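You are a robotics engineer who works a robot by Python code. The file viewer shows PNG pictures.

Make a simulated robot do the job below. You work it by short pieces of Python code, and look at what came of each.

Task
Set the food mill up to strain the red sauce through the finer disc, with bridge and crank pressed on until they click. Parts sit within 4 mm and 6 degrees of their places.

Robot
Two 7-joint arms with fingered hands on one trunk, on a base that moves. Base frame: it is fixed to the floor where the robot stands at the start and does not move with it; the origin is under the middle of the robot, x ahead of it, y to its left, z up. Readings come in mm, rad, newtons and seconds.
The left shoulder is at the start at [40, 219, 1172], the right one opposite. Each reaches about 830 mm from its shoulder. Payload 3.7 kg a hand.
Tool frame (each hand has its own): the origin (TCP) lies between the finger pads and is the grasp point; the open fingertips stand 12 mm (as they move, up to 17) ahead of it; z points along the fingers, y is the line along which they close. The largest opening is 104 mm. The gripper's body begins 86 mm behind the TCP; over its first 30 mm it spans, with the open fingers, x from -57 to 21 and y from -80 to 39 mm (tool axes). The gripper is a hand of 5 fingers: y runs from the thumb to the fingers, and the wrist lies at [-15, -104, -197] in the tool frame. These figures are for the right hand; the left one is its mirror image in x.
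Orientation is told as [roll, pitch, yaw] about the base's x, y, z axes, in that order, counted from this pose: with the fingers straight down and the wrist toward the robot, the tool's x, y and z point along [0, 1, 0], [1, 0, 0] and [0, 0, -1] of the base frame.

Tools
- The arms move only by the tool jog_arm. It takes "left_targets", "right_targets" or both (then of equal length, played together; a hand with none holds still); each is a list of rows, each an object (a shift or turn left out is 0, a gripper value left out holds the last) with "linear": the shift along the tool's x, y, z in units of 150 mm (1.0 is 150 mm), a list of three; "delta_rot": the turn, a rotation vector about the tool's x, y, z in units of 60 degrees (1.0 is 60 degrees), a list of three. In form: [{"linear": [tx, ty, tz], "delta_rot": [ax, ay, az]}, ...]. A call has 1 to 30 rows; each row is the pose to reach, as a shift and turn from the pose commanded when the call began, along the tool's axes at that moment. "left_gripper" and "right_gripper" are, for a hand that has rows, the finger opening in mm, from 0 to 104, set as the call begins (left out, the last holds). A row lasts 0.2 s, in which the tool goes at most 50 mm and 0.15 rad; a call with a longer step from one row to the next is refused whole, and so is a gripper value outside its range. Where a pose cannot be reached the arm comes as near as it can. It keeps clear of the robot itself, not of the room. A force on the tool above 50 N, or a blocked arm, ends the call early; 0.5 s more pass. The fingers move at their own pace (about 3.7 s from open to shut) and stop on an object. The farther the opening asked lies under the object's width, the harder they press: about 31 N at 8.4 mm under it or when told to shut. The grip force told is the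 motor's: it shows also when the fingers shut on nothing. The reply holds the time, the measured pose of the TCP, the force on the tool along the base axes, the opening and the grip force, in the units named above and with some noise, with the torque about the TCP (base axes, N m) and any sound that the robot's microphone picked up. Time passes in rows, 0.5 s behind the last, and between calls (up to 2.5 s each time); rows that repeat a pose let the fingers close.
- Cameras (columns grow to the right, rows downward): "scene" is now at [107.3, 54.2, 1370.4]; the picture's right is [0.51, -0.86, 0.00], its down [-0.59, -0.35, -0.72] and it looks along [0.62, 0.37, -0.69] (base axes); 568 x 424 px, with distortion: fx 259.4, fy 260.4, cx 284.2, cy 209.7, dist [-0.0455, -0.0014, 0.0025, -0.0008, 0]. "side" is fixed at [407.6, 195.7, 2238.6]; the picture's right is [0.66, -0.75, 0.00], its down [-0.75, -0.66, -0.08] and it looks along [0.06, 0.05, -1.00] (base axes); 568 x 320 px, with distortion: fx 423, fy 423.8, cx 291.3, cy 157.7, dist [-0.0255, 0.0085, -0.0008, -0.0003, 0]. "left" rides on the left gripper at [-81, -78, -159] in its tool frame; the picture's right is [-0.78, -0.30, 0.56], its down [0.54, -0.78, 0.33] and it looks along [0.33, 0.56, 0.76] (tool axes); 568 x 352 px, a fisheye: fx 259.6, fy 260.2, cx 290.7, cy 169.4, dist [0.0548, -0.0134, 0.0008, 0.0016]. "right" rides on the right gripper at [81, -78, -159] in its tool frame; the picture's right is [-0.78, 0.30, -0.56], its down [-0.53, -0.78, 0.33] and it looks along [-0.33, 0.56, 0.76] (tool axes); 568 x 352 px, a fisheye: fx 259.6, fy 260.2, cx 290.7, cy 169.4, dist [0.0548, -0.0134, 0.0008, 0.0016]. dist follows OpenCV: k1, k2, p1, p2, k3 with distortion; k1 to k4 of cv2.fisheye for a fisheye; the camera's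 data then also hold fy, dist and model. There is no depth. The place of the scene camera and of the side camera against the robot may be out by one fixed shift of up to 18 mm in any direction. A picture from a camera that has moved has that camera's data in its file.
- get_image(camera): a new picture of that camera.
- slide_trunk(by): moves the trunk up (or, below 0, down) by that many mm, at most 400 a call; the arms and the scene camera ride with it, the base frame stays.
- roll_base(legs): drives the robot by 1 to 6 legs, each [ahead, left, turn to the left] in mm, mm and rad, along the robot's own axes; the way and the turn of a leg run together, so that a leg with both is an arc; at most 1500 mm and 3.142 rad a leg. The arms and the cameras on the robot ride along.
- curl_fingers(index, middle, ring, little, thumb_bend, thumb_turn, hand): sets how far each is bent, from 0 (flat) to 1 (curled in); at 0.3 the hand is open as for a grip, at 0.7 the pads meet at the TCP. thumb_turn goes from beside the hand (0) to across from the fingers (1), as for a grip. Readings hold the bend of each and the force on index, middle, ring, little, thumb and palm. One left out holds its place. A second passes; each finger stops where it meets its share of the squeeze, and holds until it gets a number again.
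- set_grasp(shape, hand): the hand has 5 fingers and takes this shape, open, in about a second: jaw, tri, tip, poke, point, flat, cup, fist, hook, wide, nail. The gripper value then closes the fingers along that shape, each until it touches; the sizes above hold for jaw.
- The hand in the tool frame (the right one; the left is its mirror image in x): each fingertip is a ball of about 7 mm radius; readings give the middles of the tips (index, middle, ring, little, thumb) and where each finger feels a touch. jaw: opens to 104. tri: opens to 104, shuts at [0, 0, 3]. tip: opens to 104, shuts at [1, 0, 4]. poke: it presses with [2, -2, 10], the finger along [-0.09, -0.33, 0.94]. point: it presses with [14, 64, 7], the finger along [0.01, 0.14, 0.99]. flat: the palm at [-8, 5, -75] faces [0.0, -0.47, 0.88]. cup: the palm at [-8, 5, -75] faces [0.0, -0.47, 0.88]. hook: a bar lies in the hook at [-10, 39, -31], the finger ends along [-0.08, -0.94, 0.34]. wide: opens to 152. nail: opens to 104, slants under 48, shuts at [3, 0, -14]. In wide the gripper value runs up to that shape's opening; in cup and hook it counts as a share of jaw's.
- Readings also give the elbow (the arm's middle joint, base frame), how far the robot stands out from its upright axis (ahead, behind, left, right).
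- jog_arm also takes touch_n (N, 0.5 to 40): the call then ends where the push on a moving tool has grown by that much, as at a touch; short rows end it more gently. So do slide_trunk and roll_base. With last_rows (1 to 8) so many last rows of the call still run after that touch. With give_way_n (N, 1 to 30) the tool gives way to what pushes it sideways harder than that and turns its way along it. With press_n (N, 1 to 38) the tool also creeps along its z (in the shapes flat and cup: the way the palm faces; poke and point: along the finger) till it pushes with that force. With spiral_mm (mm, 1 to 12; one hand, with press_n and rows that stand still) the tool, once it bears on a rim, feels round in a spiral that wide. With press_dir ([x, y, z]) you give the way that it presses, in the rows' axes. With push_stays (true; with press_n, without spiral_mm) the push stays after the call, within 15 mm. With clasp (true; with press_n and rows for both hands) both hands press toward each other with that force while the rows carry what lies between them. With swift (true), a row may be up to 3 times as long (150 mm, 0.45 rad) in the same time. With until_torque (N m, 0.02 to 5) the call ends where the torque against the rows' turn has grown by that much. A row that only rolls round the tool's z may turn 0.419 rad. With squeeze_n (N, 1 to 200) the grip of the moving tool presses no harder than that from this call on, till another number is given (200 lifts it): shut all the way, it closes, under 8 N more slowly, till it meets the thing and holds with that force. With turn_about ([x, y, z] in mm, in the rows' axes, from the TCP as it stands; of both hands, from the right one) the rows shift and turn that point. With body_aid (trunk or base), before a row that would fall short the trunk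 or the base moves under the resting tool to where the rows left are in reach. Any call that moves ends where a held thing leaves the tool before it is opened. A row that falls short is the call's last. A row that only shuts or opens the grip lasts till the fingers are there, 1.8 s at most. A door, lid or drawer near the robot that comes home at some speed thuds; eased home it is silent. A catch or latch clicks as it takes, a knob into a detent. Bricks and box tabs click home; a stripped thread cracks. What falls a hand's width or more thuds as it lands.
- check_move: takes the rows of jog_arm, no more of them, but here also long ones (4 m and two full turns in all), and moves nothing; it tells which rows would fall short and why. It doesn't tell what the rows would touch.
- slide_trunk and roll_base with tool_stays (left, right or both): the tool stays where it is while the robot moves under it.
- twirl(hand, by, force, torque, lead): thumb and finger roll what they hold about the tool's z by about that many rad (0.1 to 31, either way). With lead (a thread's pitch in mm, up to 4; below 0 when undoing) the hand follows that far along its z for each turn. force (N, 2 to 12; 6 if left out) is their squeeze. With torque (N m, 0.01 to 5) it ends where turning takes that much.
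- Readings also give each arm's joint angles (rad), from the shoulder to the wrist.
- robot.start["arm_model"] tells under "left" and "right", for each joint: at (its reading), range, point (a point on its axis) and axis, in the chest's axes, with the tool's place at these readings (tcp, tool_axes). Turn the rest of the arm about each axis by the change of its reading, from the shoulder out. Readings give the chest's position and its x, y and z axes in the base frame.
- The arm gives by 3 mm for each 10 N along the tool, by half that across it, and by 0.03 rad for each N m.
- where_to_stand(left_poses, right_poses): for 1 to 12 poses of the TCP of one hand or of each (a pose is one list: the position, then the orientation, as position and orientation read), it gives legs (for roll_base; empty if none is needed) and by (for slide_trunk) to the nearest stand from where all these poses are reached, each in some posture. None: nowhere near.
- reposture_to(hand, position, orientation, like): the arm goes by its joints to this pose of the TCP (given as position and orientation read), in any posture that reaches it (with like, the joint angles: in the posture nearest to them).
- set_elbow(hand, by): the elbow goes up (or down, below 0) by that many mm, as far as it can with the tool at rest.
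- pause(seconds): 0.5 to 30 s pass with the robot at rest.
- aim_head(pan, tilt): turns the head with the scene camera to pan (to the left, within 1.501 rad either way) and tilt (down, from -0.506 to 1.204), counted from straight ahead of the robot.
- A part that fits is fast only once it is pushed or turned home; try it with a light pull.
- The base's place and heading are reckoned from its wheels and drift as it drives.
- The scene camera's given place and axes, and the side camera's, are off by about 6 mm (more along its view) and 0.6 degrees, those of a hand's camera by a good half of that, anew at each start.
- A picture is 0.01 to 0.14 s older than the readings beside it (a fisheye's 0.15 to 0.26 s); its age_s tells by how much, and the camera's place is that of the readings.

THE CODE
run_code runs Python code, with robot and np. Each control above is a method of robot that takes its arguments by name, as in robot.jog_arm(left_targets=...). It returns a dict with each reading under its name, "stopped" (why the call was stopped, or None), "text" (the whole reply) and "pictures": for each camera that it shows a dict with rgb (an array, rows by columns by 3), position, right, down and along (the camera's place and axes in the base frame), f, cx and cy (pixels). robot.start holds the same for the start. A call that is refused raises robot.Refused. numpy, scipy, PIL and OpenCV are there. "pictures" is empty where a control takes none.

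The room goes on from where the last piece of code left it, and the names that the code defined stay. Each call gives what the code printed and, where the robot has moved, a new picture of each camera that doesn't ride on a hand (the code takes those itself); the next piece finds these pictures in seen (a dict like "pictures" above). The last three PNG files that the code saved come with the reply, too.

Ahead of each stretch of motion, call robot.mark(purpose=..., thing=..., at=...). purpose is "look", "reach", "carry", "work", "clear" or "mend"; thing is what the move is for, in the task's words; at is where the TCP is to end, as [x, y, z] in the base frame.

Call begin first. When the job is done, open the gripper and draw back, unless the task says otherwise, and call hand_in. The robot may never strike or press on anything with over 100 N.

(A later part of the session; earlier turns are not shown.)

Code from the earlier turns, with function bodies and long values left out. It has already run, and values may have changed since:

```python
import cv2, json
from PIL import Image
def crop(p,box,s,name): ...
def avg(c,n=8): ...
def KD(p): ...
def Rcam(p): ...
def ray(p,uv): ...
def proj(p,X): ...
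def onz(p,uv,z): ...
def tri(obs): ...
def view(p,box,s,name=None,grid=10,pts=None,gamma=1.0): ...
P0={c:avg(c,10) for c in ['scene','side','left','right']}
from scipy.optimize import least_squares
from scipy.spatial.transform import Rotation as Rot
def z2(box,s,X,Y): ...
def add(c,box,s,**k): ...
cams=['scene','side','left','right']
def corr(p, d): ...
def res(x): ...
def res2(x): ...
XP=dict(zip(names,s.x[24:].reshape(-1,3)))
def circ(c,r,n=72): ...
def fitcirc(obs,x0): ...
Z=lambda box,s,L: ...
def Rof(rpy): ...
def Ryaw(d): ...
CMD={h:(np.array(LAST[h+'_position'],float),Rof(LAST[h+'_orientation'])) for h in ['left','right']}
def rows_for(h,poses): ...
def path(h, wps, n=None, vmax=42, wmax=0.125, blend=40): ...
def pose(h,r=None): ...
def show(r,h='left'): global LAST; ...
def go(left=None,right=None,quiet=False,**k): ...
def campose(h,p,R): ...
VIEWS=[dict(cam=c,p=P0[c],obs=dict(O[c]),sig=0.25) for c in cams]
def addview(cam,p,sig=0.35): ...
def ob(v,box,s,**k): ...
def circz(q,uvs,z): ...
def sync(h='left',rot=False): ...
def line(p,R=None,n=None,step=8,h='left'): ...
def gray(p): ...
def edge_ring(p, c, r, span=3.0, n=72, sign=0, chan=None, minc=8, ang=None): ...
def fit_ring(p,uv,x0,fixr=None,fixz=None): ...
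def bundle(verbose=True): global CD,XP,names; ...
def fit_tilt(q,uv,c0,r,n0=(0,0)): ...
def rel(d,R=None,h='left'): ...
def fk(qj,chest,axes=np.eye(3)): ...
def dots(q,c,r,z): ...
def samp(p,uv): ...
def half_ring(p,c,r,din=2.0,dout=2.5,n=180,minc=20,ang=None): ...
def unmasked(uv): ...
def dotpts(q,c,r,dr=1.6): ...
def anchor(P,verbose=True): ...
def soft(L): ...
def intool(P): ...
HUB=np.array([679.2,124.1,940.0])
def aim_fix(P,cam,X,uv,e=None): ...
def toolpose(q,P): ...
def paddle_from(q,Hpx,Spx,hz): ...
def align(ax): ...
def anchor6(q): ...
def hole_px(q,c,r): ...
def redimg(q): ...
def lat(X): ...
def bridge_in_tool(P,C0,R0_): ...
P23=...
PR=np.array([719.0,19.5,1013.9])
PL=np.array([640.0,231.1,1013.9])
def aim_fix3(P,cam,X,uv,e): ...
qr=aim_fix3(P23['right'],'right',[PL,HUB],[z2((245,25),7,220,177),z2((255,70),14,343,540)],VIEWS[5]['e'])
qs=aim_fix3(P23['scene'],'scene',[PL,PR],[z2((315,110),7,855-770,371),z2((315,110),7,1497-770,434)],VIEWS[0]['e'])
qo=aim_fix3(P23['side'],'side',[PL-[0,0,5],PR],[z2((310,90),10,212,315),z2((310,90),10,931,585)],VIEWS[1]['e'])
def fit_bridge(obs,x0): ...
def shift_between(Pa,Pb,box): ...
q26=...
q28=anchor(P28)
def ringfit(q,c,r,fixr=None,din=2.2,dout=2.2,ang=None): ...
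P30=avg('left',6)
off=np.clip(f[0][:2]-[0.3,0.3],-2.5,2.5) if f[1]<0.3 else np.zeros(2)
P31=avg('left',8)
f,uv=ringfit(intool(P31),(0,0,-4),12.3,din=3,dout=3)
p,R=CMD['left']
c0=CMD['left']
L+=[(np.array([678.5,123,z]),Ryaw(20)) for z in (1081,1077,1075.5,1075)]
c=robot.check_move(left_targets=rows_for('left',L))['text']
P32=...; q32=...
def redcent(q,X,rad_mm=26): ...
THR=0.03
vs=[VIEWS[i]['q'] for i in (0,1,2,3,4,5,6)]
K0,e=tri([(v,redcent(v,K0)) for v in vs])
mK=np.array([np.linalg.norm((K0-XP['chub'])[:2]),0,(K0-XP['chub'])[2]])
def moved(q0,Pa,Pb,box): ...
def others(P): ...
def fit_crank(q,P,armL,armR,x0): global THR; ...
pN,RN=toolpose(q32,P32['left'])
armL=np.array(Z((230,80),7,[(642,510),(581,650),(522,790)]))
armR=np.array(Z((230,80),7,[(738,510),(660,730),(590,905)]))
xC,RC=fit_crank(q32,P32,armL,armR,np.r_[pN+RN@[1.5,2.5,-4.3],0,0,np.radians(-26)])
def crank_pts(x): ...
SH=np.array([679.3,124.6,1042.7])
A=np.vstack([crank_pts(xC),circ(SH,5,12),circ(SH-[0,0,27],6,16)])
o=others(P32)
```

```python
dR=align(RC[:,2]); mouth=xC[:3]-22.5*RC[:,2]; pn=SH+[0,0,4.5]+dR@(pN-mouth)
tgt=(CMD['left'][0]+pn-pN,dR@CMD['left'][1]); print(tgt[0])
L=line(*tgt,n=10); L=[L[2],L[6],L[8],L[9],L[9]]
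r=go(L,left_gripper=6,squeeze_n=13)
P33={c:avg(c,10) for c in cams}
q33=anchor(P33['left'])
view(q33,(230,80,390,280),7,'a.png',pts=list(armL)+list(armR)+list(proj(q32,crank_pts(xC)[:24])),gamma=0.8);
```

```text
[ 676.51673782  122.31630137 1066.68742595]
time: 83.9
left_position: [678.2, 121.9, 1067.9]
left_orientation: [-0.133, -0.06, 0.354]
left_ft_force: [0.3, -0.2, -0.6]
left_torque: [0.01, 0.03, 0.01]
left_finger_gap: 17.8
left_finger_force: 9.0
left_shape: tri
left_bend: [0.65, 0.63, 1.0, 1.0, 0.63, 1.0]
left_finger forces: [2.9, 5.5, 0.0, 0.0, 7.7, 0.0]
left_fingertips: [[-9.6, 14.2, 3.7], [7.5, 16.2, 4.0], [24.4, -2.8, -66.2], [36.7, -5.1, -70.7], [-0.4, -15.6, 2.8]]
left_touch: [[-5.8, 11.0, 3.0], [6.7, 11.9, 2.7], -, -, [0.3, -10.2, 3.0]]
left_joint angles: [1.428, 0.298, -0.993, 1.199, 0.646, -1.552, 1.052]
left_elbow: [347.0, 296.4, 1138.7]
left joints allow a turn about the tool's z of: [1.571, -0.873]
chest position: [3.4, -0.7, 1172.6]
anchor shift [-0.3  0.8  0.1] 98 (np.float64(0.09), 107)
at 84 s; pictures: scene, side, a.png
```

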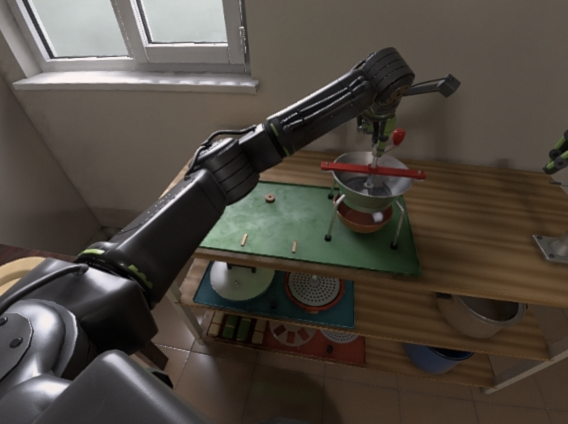

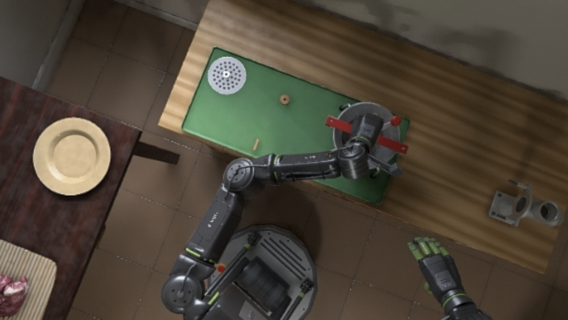

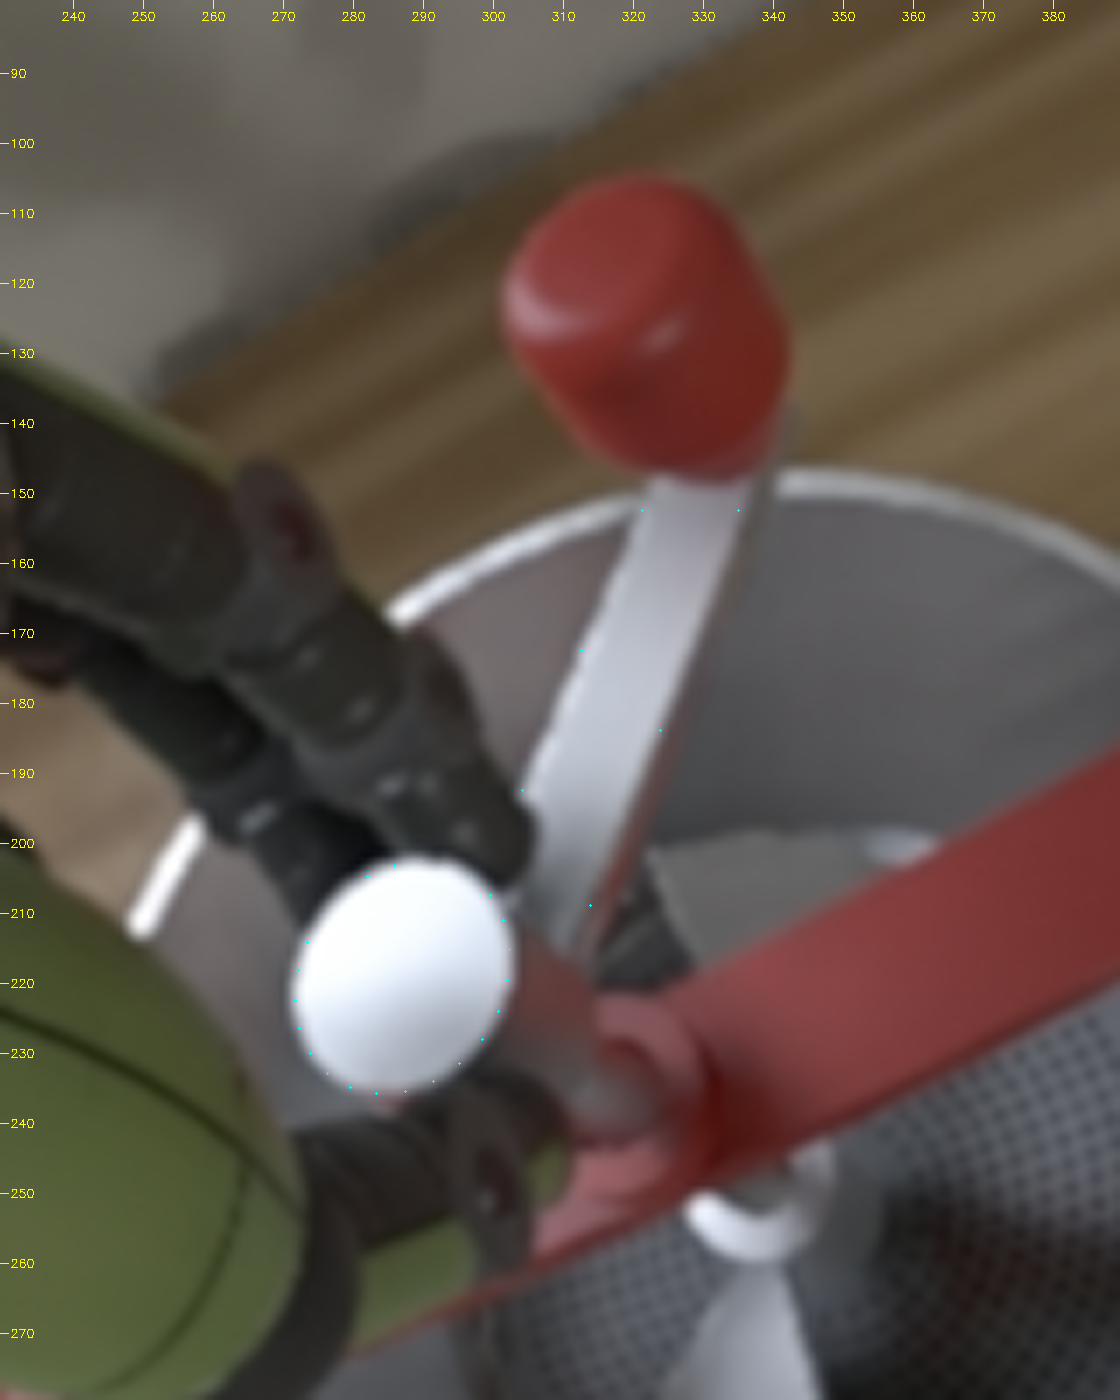

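```python
pN,RN=toolpose(q33,P33['left']); print(pN)
xC,RC=fit_crank(q33,P33,armL+[0.1,0],armR+[0.1,0],np.r_[pN+RN@[1.5,2.5,-4.0],0,0,np.radians(-24)])
A=np.vstack([crank_pts(xC),circ(SH,5,12),circ(SH-[0,0,27],6,16)])
view(q33,(265,190,345,265),14,'a.png',pts=proj(q33,A),gamma=0.8)
o=others(P33)
Image.fromarray(np.hstack([view(o[0],(285,60,335,110),16,gamma=0.9,pts=proj(o[0],A)),view(o[1],(350,130,400,180),16,gamma=0.9,pts=proj(o[1],A))])).save('c.png')
# the shaft's top as last seen with the bridge on
print('shaft top',onz(q26,z2((200,90),5,283,611),1042.7))
view(q28,(240,195,305,245),14,'b.png',gamma=0.7,pts=proj(q28,np.vstack([circ(SH,5,16),circ(SH-[0,0,27],6,16)])));
```

```text
[ 676.68485958  122.96057172 1066.9279592 ]
knob (array([ 748.85983624,   93.83877097, 1073.59123051]), [array([ 2. , -0.7]), array([ 0.5, -0.3]), array([-0.4,  0.2]), array([-0.3,  0. ])])
hub top [ 678.47  125.3  1070.55] rpy [  0.31   0.82 -23.9 ] mouth [ 678.22  125.55 1048.05] sd [0.27 0.42 0.73] [0.62 0.66 0.49] [ 0.7 -0.5 -0.1 -0.7  4.5  0.4 -0.6  0.7 -1.   1.5 -2.1 -1.  -0.6 -1.9
  0.1 -0.4]
shaft top [ 680.16967774  125.79507035 1042.7       ]
at 84 s; pictures: a.png, c.png, b.png
```

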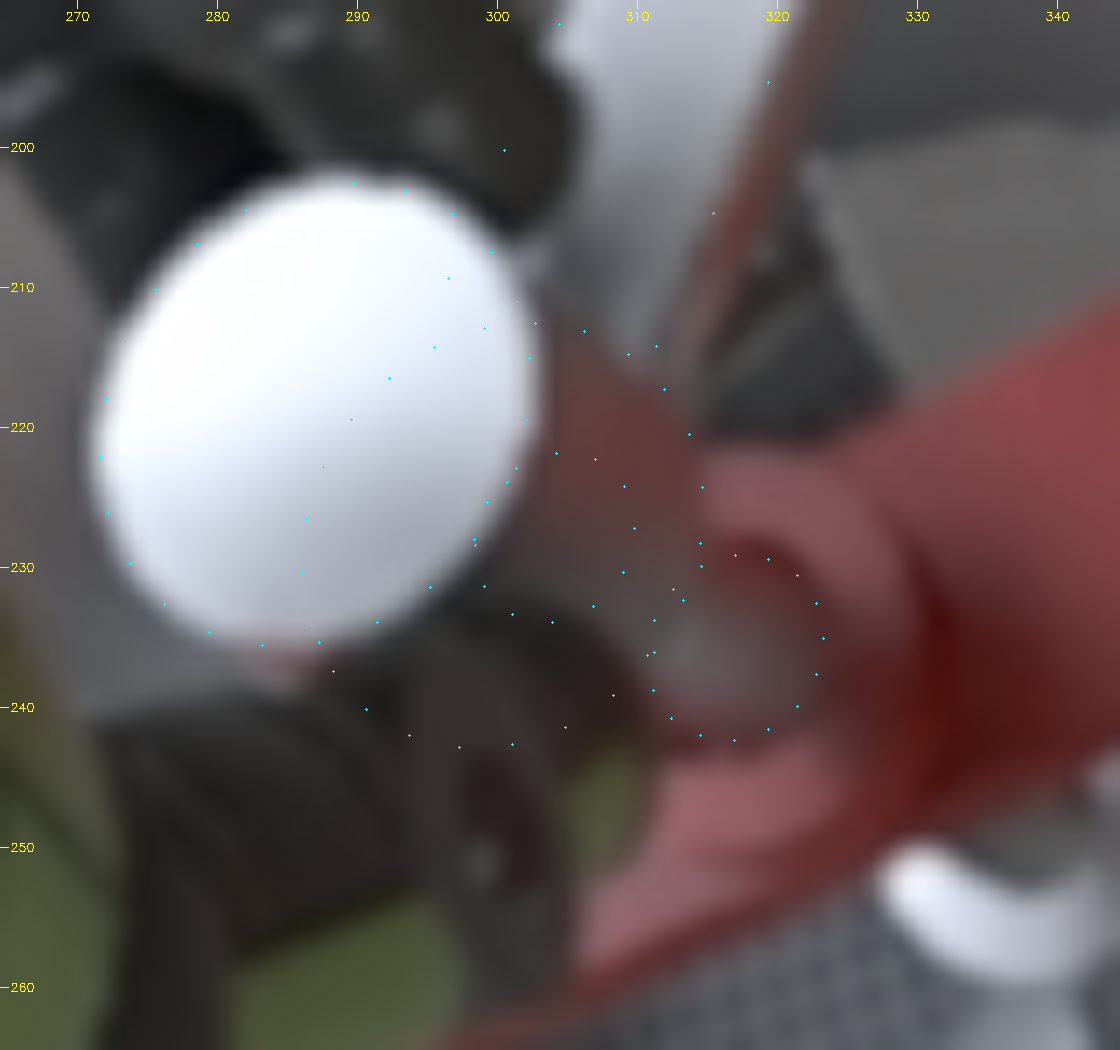

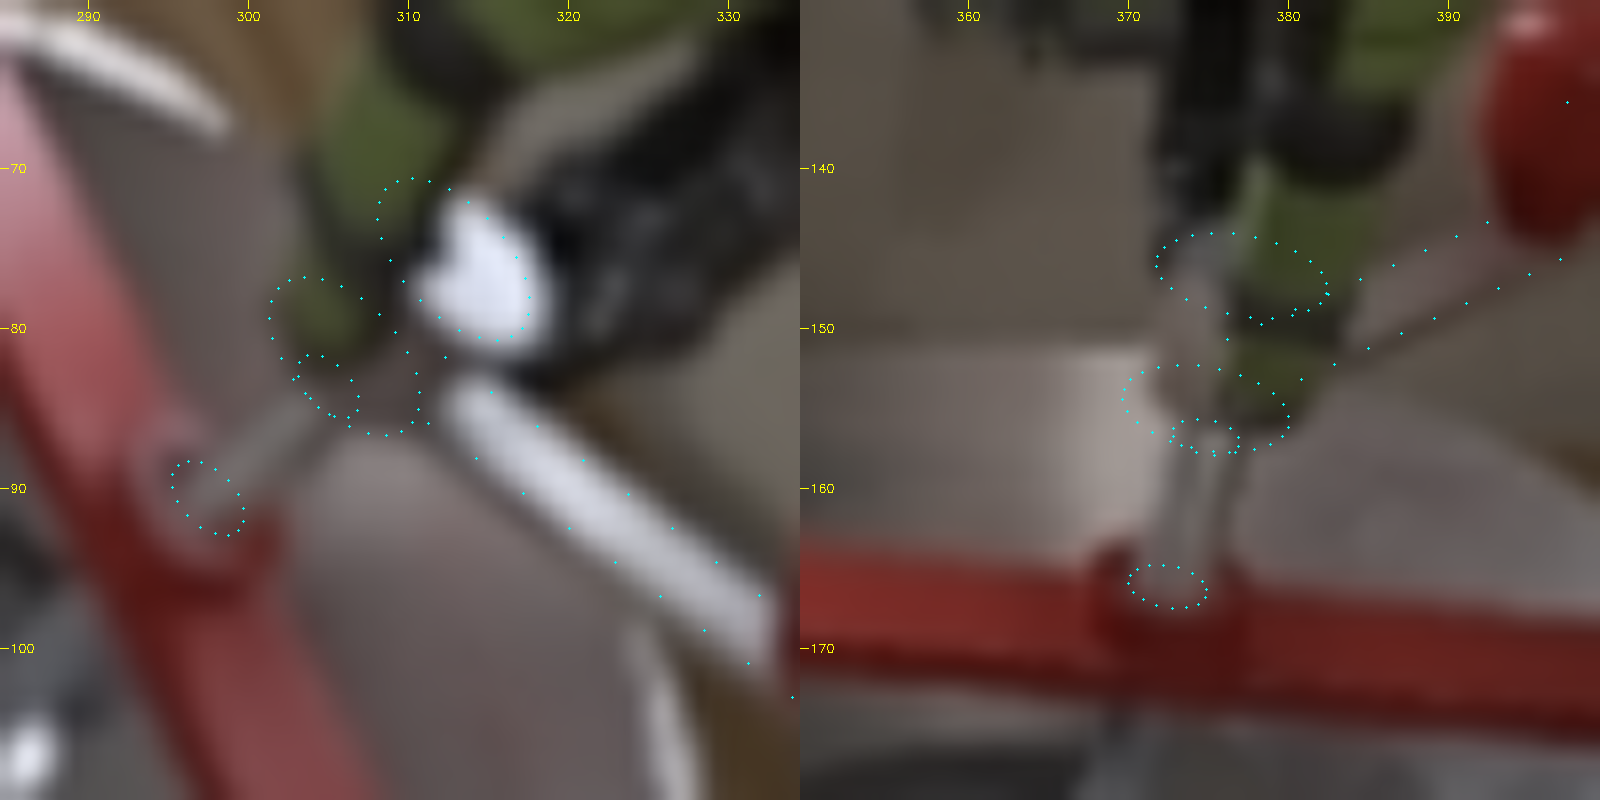

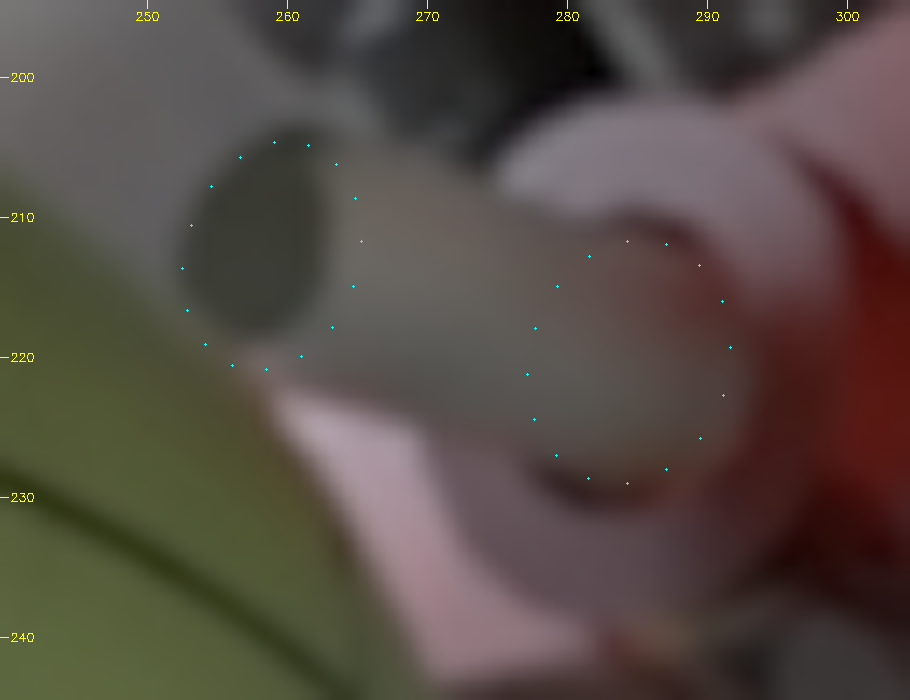

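```python
p,R=CMD['left']; Rn=Rot.from_rotvec(Rot.from_matrix(align(RC[:,2])).as_rotvec()*0.7).as_matrix()@R
r=go([(p+[0.9,-0.4,-z],Rn) for z in (1,3,5,6.5,8,10,12,14,16,18,20,22,24,26,27.5)],touch_n=3.5)
P34={c:avg(c,8) for c in cams}
q34=anchor(P34['left']); pN,RN=toolpose(q34,P34['left']); print(pN)
view(q34,(230,80,390,280),6,'a.png',pts=list(armL)+list(armR)+list(proj(q33,crank_pts(xC)[:24])),gamma=0.8);
o=others(P34)
Image.fromarray(np.hstack([view(o[0],(280,60,350,120),11,gamma=0.8),view(o[1],(345,125,415,185),11,gamma=0.8)])).save('c.png')
```

```text
time: 87.3
left_position: [678.6, 122.2, 1045.8]
left_orientation: [-0.143, -0.064, 0.354]
left_ft_force: [-0.3, 0.1, -0.5]
left_torque: [0.02, 0.01, -0.01]
left_finger_gap: 17.8
left_finger_force: 11.3
left_shape: tri
left_bend: [0.65, 0.64, 1.0, 1.0, 0.64, 1.0]
left_finger forces: [4.1, 7.4, 0.0, 0.1, 9.9, 0.0]
left_fingertips: [[-8.6, 13.6, 3.2], [7.5, 15.8, 3.1], [24.4, -2.8, -66.2], [36.7, -5.1, -70.7], [-0.4, -15.6, 2.8]]
left_touch: [[-6.7, 10.3, 2.9], [7.0, 11.0, 2.7], -, -, [-0.1, -11.2, 2.6]]
left_joint angles: [1.379, 0.312, -0.995, 1.223, 0.621, -1.517, 1.072]
left_elbow: [344.3, 301.6, 1124.6]
left joints allow a turn about the tool's z of: [1.571, -0.873]
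chest position: [3.6, -0.5, 1172.6]
heard: snap
stopped in row 15 (left hand): the force on the tool changed by as much as was asked; the commanded pose now lies on the row's line, as far along as the tool got
anchor shift [ 1.  -0.4 -2.3] 81 (np.float64(0.07), 91)
[ 678.66804739  122.84736002 1043.58211752]
at 87 s; pictures: scene, side, a.png, c.png
```

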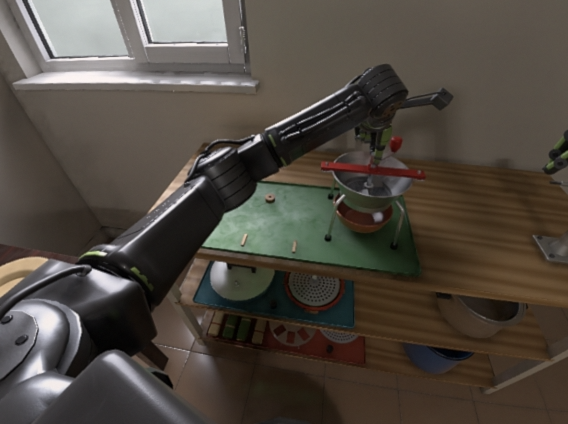

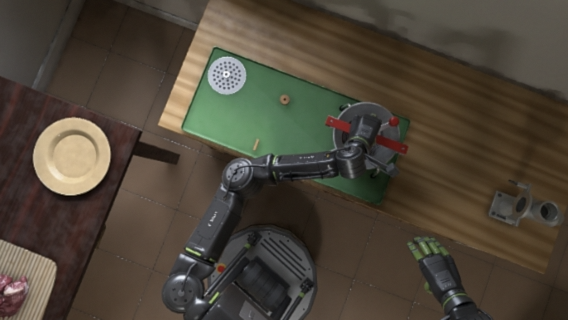

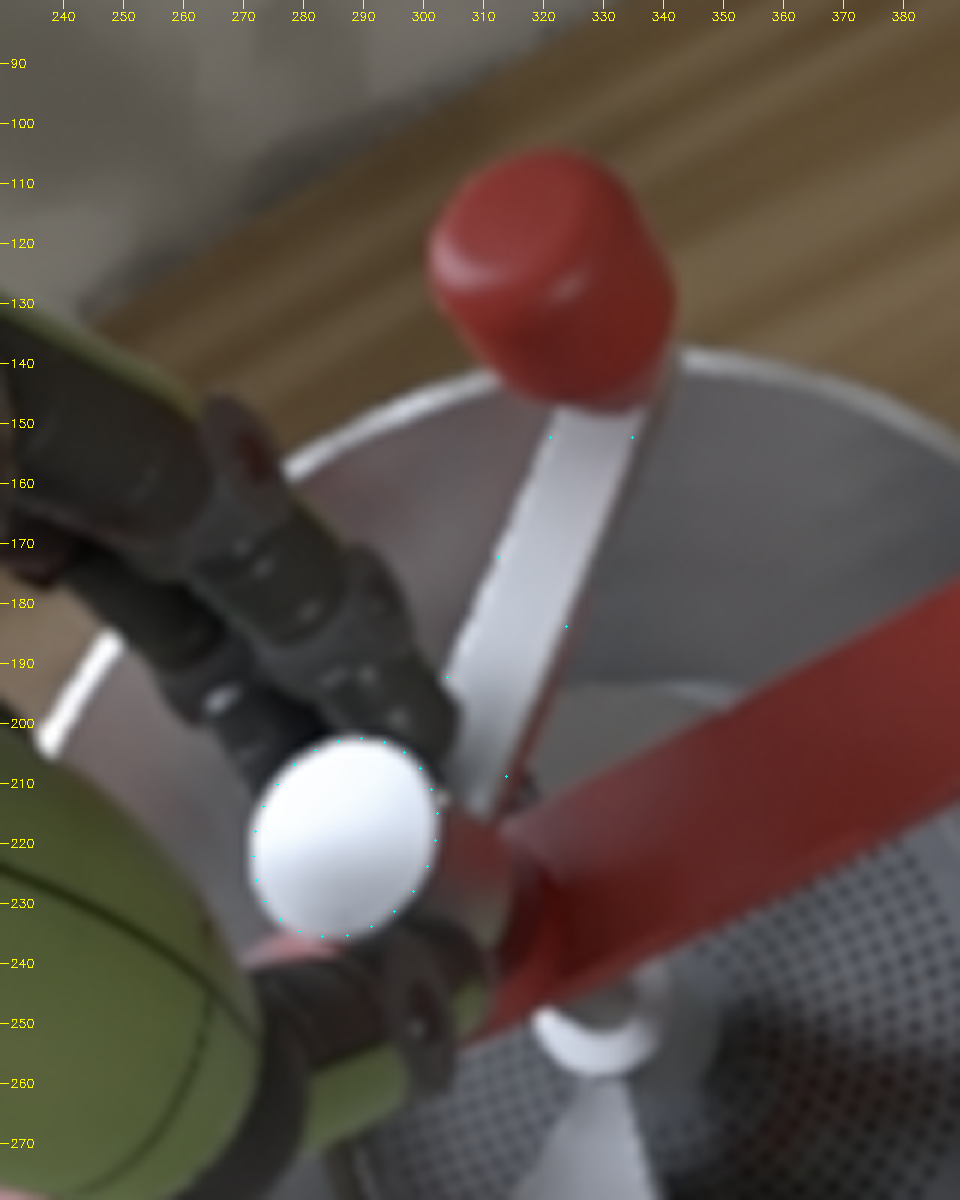

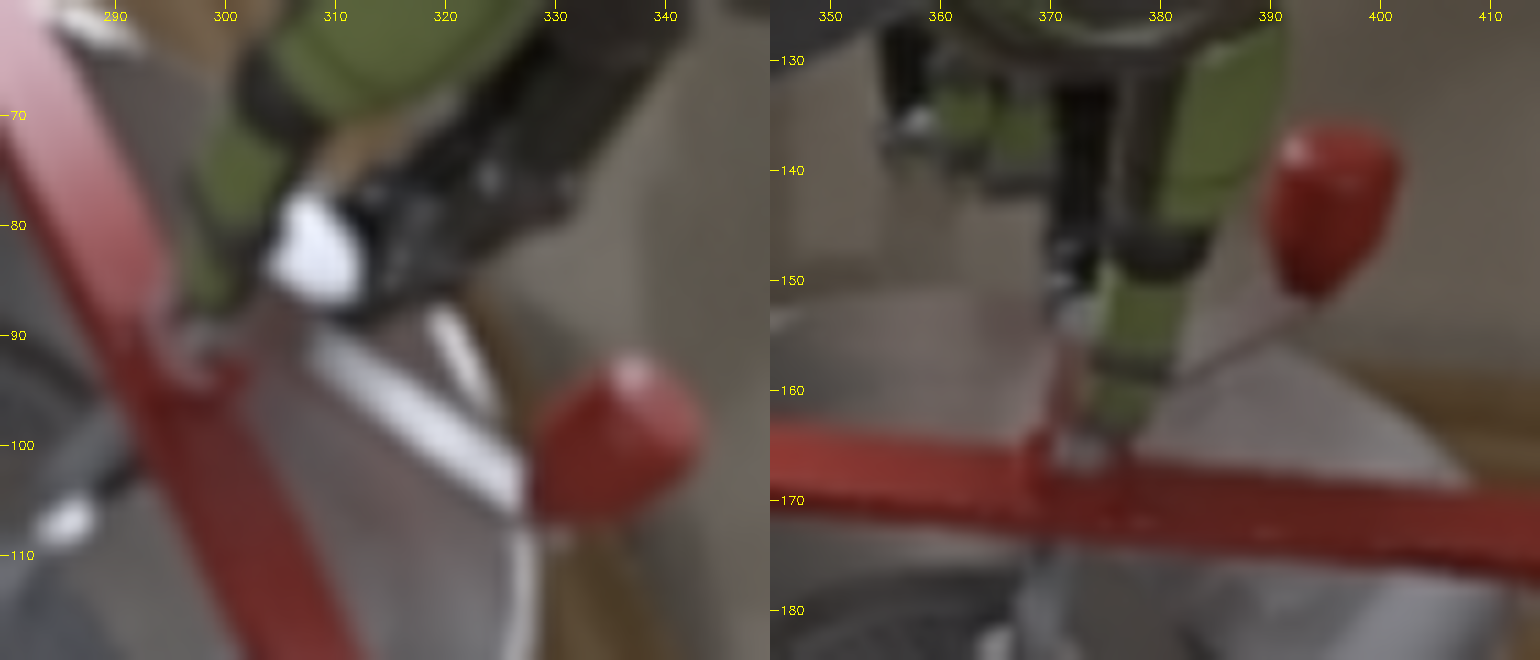

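```python
robot.mark(purpose='work',thing='crank',at=[678.7,122.8,1043])
p,R=CMD['left']; pSeat=p.copy()
r=go([(p+[0,0,-z],R) for z in (1.3,2.6,3.6,3.6)],touch_n=10)
r=go([(p+[0,0,z],R) for z in (-1,1.5,3.2,3.2,3.2,3.2)])
P35={c:avg(c,8) for c in ['left','right']}
q35=anchor(P35['left']); print(toolpose(q35,P35['left'])[0])
print('paddle hub in hand view',shift_between(P34['left'],P35['left'],(316,251,340,262)),'knob',shift_between(P34['left'],P35['left'],(298,100,345,135)),'bridge end',shift_between(P34['left'],P35['left'],(400,130,450,190)))
Image.fromarray(np.hstack([view(q34,(265,190,365,290),7,gamma=0.8),view(q35,(265,190,365,290),7,gamma=0.8)])).save('a.png')
```

```text
time: 88.3
left_position: [678.4, 122.6, 1044.7]
left_orientation: [-0.146, -0.068, 0.354]
left_ft_force: [0.8, 1.4, 3.6]
left_torque: [0.03, 0.05, -0.06]
left_finger_gap: 17.8
left_finger_force: 12.8
left_shape: tri
left_bend: [0.65, 0.64, 1.0, 1.0, 0.64, 1.0]
left_finger forces: [4.4, 7.6, 0.1, 0.1, 10.7, 0.0]
left_fingertips: [[-8.6, 13.6, 3.2], [9.1, 15.7, 2.6], [24.4, -2.8, -66.2], [36.7, -5.1, -70.7], [-0.4, -15.6, 2.8]]
left_touch: [[-5.8, 9.9, 1.6], [7.9, 10.9, 2.7], -, -, [1.3, -10.4, 3.3]]
left_joint angles: [1.375, 0.314, -0.995, 1.225, 0.618, -1.511, 1.073]
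left_elbow: [340.7, 298.1, 1124.2]
left joints allow a turn about the tool's z of: [1.571, -0.873]
chest position: [3.9, -1.3, 1171.6]
time: 89.6
left_position: [678.7, 124.2, 1048.3]
left_orientation: [-0.144, -0.067, 0.354]
left_ft_force: [0.4, 0.8, -1.7]
left_mean force: [0.52, 0.27, -1.62]
left_torque: [0.0, 0.02, 0.01]
left_finger_gap: 16.4
left_finger_force: 9.2
left_shape: tri
left_bend: [0.65, 0.63, 1.0, 1.0, 0.64, 1.0]
left_finger forces: [3.3, 6.3, 0.0, 0.0, 8.5, 0.0]
left_fingertips: [[-9.5, 14.0, 4.1], [9.1, 15.4, 4.3], [24.4, -2.8, -66.2], [36.7, -5.1, -70.7], [-0.4, -15.6, 2.8]]
left_touch: [[-5.4, 9.8, 2.6], [6.1, 11.5, 3.1], -, -, [1.1, -11.6, 2.6]]
left_joint angles: [1.384, 0.311, -0.991, 1.223, 0.621, -1.52, 1.07]
left_elbow: [343.6, 299.1, 1125.4]
left joints allow a turn about the tool's z of: [1.571, -0.873]
chest position: [4.4, -1.0, 1171.8]
anchor shift [ 0.7 -1.2 -0.4] 87 (np.float64(0.11), 91)
[ 678.26021547  122.2798367  1047.20885677]
paddle hub in hand view [-1.1373013   0.22046727] knob [-2.973164    0.56171215] bridge end [-0.7877239  1.5925915]
at 90 s; pictures: scene, side, a.png
```

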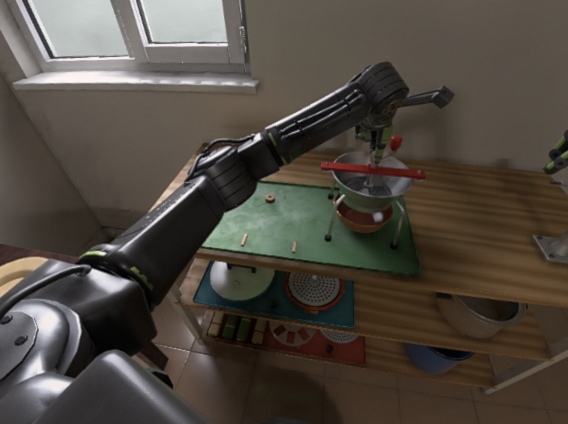

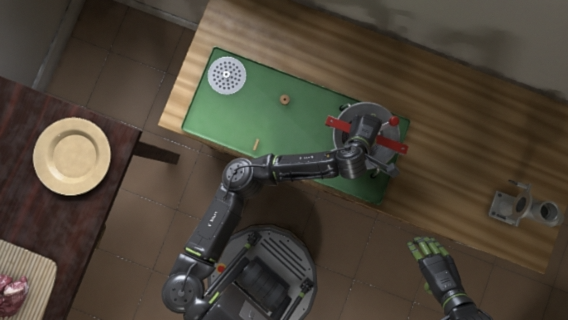

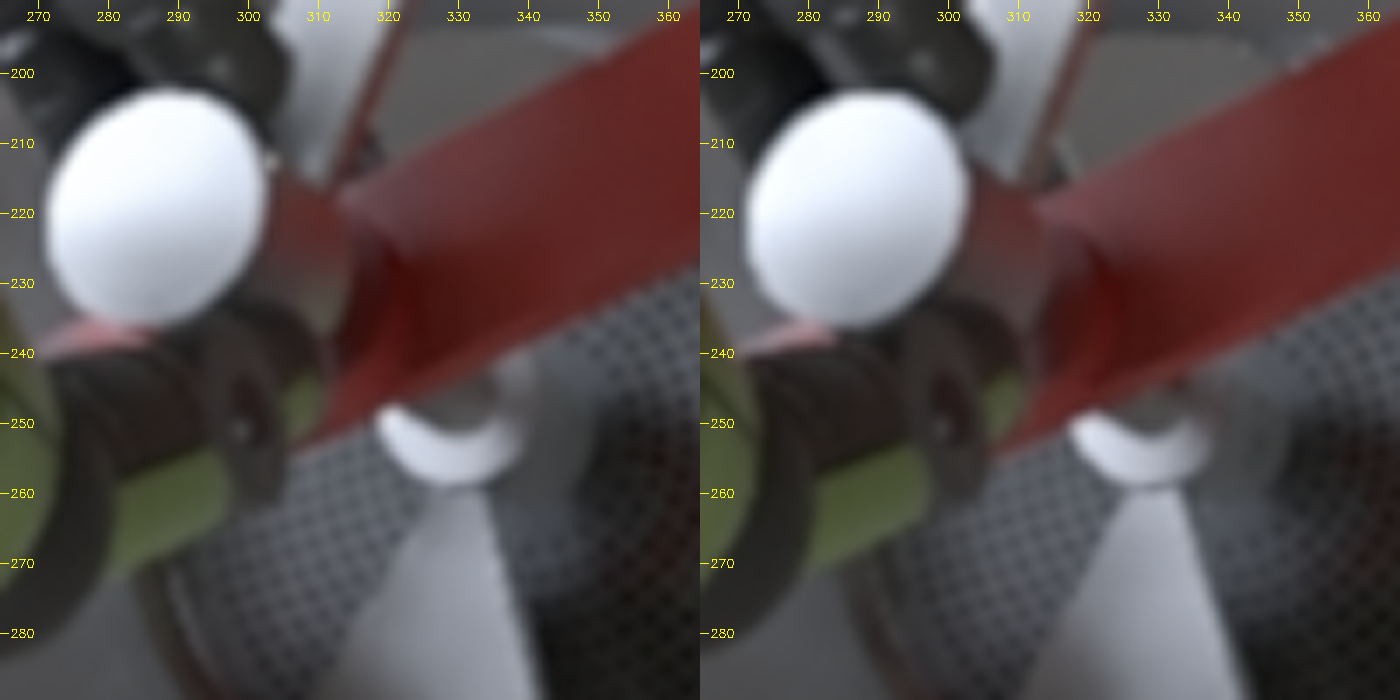

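```python
h34=proj(q34,np.array([679.3,124.3,956.])); h35=h34+shift_between(P34['left'],P35['left'],(316,251,340,262))
print('if it had stayed',proj(q35,np.array([679.3,124.3,956.]))-h34,'if lifted 3.5',proj(q35,np.array([679.3,124.3,959.5]))-h34,'seen',h35-h34)
print('right cam: hub glint',shift_between(P34['right'],P35['right'],(280,102,291,112)),'legs',shift_between(P34['right'],P35['right'],(205,70,262,175)),'expected',proj(qr,np.array([679.3,124.3,959.5]))-proj(qr,np.array([679.3,124.3,956.])))
Image.fromarray(np.hstack([view(P34['right'],(265,70,325,125),12,gamma=0.7),view(P35['right'],(265,70,325,125),12,gamma=0.7)])).save('a.png')
```

```text
if it had stayed [0.60219643 0.41608324] if lifted 3.5 [-0.5297284  -0.27984367] seen [-1.13730133  0.22046727]
right cam: hub glint [ 1.1682665  -0.99643147] legs [0.10855952 0.0448458 ] expected [ 0.82018775 -0.77859829]
at 90 s; pictures: a.png
```

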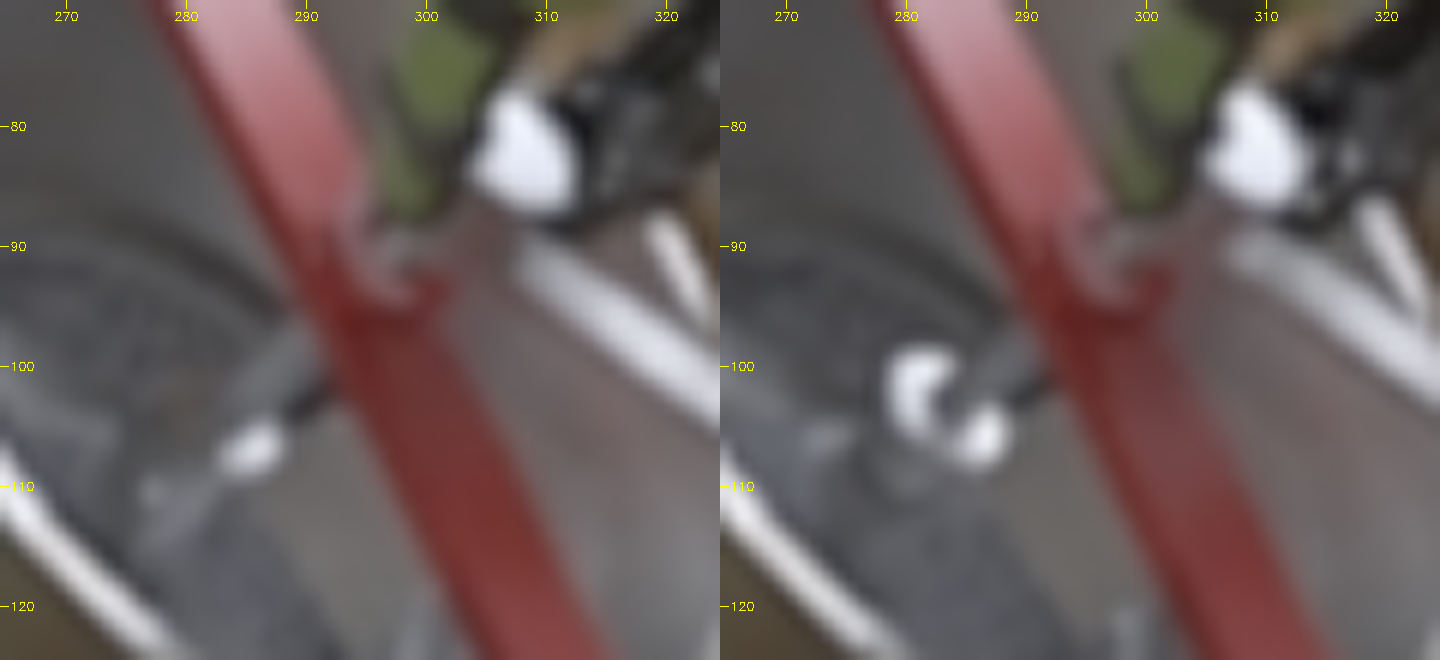

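```python
R=CMD['left'][1]
r=go([(pSeat+[0,0,z],R) for z in (1,-0.8,-1.6)])
robot.mark(purpose='clear',thing='crank',at=[520,330,1160])
L=[(pSeat+[0,0,-1],R)]*3
c0=CMD['left']; CMD['left']=L[-1]
L+=path('left',[(pSeat+[0,0,95],R),((520,330,1160),Ryaw(15))],vmax=36,blend=30); CMD['left']=c0
c=robot.check_move(left_targets=rows_for('left',L))['text']; print(len(L),c[:60])
if c.startswith('every row'):
    r=go(L,left_gripper=48)
    PF={c:avg(c,10) for c in cams}
    o=others(PF)
    THR=0.27; Kg=np.array([748,95,1052.]); kp=[redcent(v,Kg,22) for v in o]; KF,e=tri(list(zip(o,kp))); print('knob',KF,e,'radius',np.linalg.norm((KF-SH)[:2]),'expected z',1042.7+4.5+mK[2],mK)
    A=np.vstack([circ(HUB+[0,0,16],12.6,16),circ(SH+[0,0,4.5],12.3,16),[PL,PR]])
    Image.fromarray(np.hstack([view(o[0],(240,35,355,150),8,gamma=0.75,pts=proj(o[0],A)),view(o[1],(315,125,435,240),8,gamma=0.75,pts=proj(o[1],A))])).save('a.png')
    Image.fromarray(np.vstack([view(P0['side'],(180,35,430,210),4,gamma=0.8,grid=0),view(PF['side'],(180,35,430,210),4,gamma=0.8,grid=0)])).save('b.png')
    view(PF['left'],(330,0,568,200),5,'c.png',gamma=0.8,grid=20)
```

```text
time: 90.6
left_position: [678.5, 123.0, 1044.6]
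left_orientation: [-0.144, -0.067, 0.356]
left_ft_force: [0.3, 0.3, 0.5]
left_torque: [-0.01, 0.0, -0.02]
left_finger_gap: 16.3
left_finger_force: 9.4
left_shape: tri
left_bend: [0.65, 0.63, 1.0, 1.0, 0.64, 1.0]
left_finger forces: [3.3, 6.1, 0.1, 0.0, 7.8, 0.0]
left_fingertips: [[-9.5, 14.0, 4.1], [9.1, 15.4, 4.3], [24.4, -2.8, -66.2], [36.7, -5.1, -70.7], [-0.4, -15.6, 2.8]]
left_touch: [[-5.8, 10.5, 3.0], [7.1, 10.7, 2.6], -, -, [1.0, -10.8, 3.2]]
left_joint angles: [1.375, 0.312, -0.991, 1.225, 0.616, -1.515, 1.073]
left_elbow: [342.3, 300.6, 1124.6]
left joints allow a turn about the tool's z of: [1.571, -0.873]
chest position: [3.9, -1.0, 1171.9]
15 every row is in reach
left fingertips at the last pose, as n
time: 94.9
left_position: [519.0, 331.2, 1157.9]
left_orientation: [-0.001, 0.001, 0.262]
left_ft_force: [-0.3, -0.1, -0.9]
left_torque: [0.0, -0.04, -0.02]
left_finger_gap: 49.0
left_finger_force: 0.1
left_shape: tri
left_bend: [0.51, 0.51, 0.95, 0.96, 0.51, 1.0]
left_finger forces: [0.0, 0.1, 0.0, 0.1, 0.0, 0.1]
left_fingertips: [[-8.9, 30.9, 3.6], [7.6, 30.7, 4.0], [24.6, -7.2, -55.1], [35.6, -7.7, -62.7], [-0.3, -32.4, 3.2]]
left_joint angles: [1.487, 0.934, -0.808, 1.731, 1.058, -1.859, 0.78]
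left_elbow: [239.0, 466.2, 1168.0]
left joints allow a turn about the tool's z of: [1.92, -1.92]
chest position: [2.2, 0.2, 1171.4]
knob [ 751.92484559   95.74680044 1051.09262319] [array([ 0.7, -0.1]), array([-0.2,  0.4]), array([-0.1,  0.1])] radius 78.14649910122999 expected z 1052.9749169218517 [75.98754262  0.          5.77491692]
at 95 s; pictures: scene, side, a.png, b.png, c.png
```

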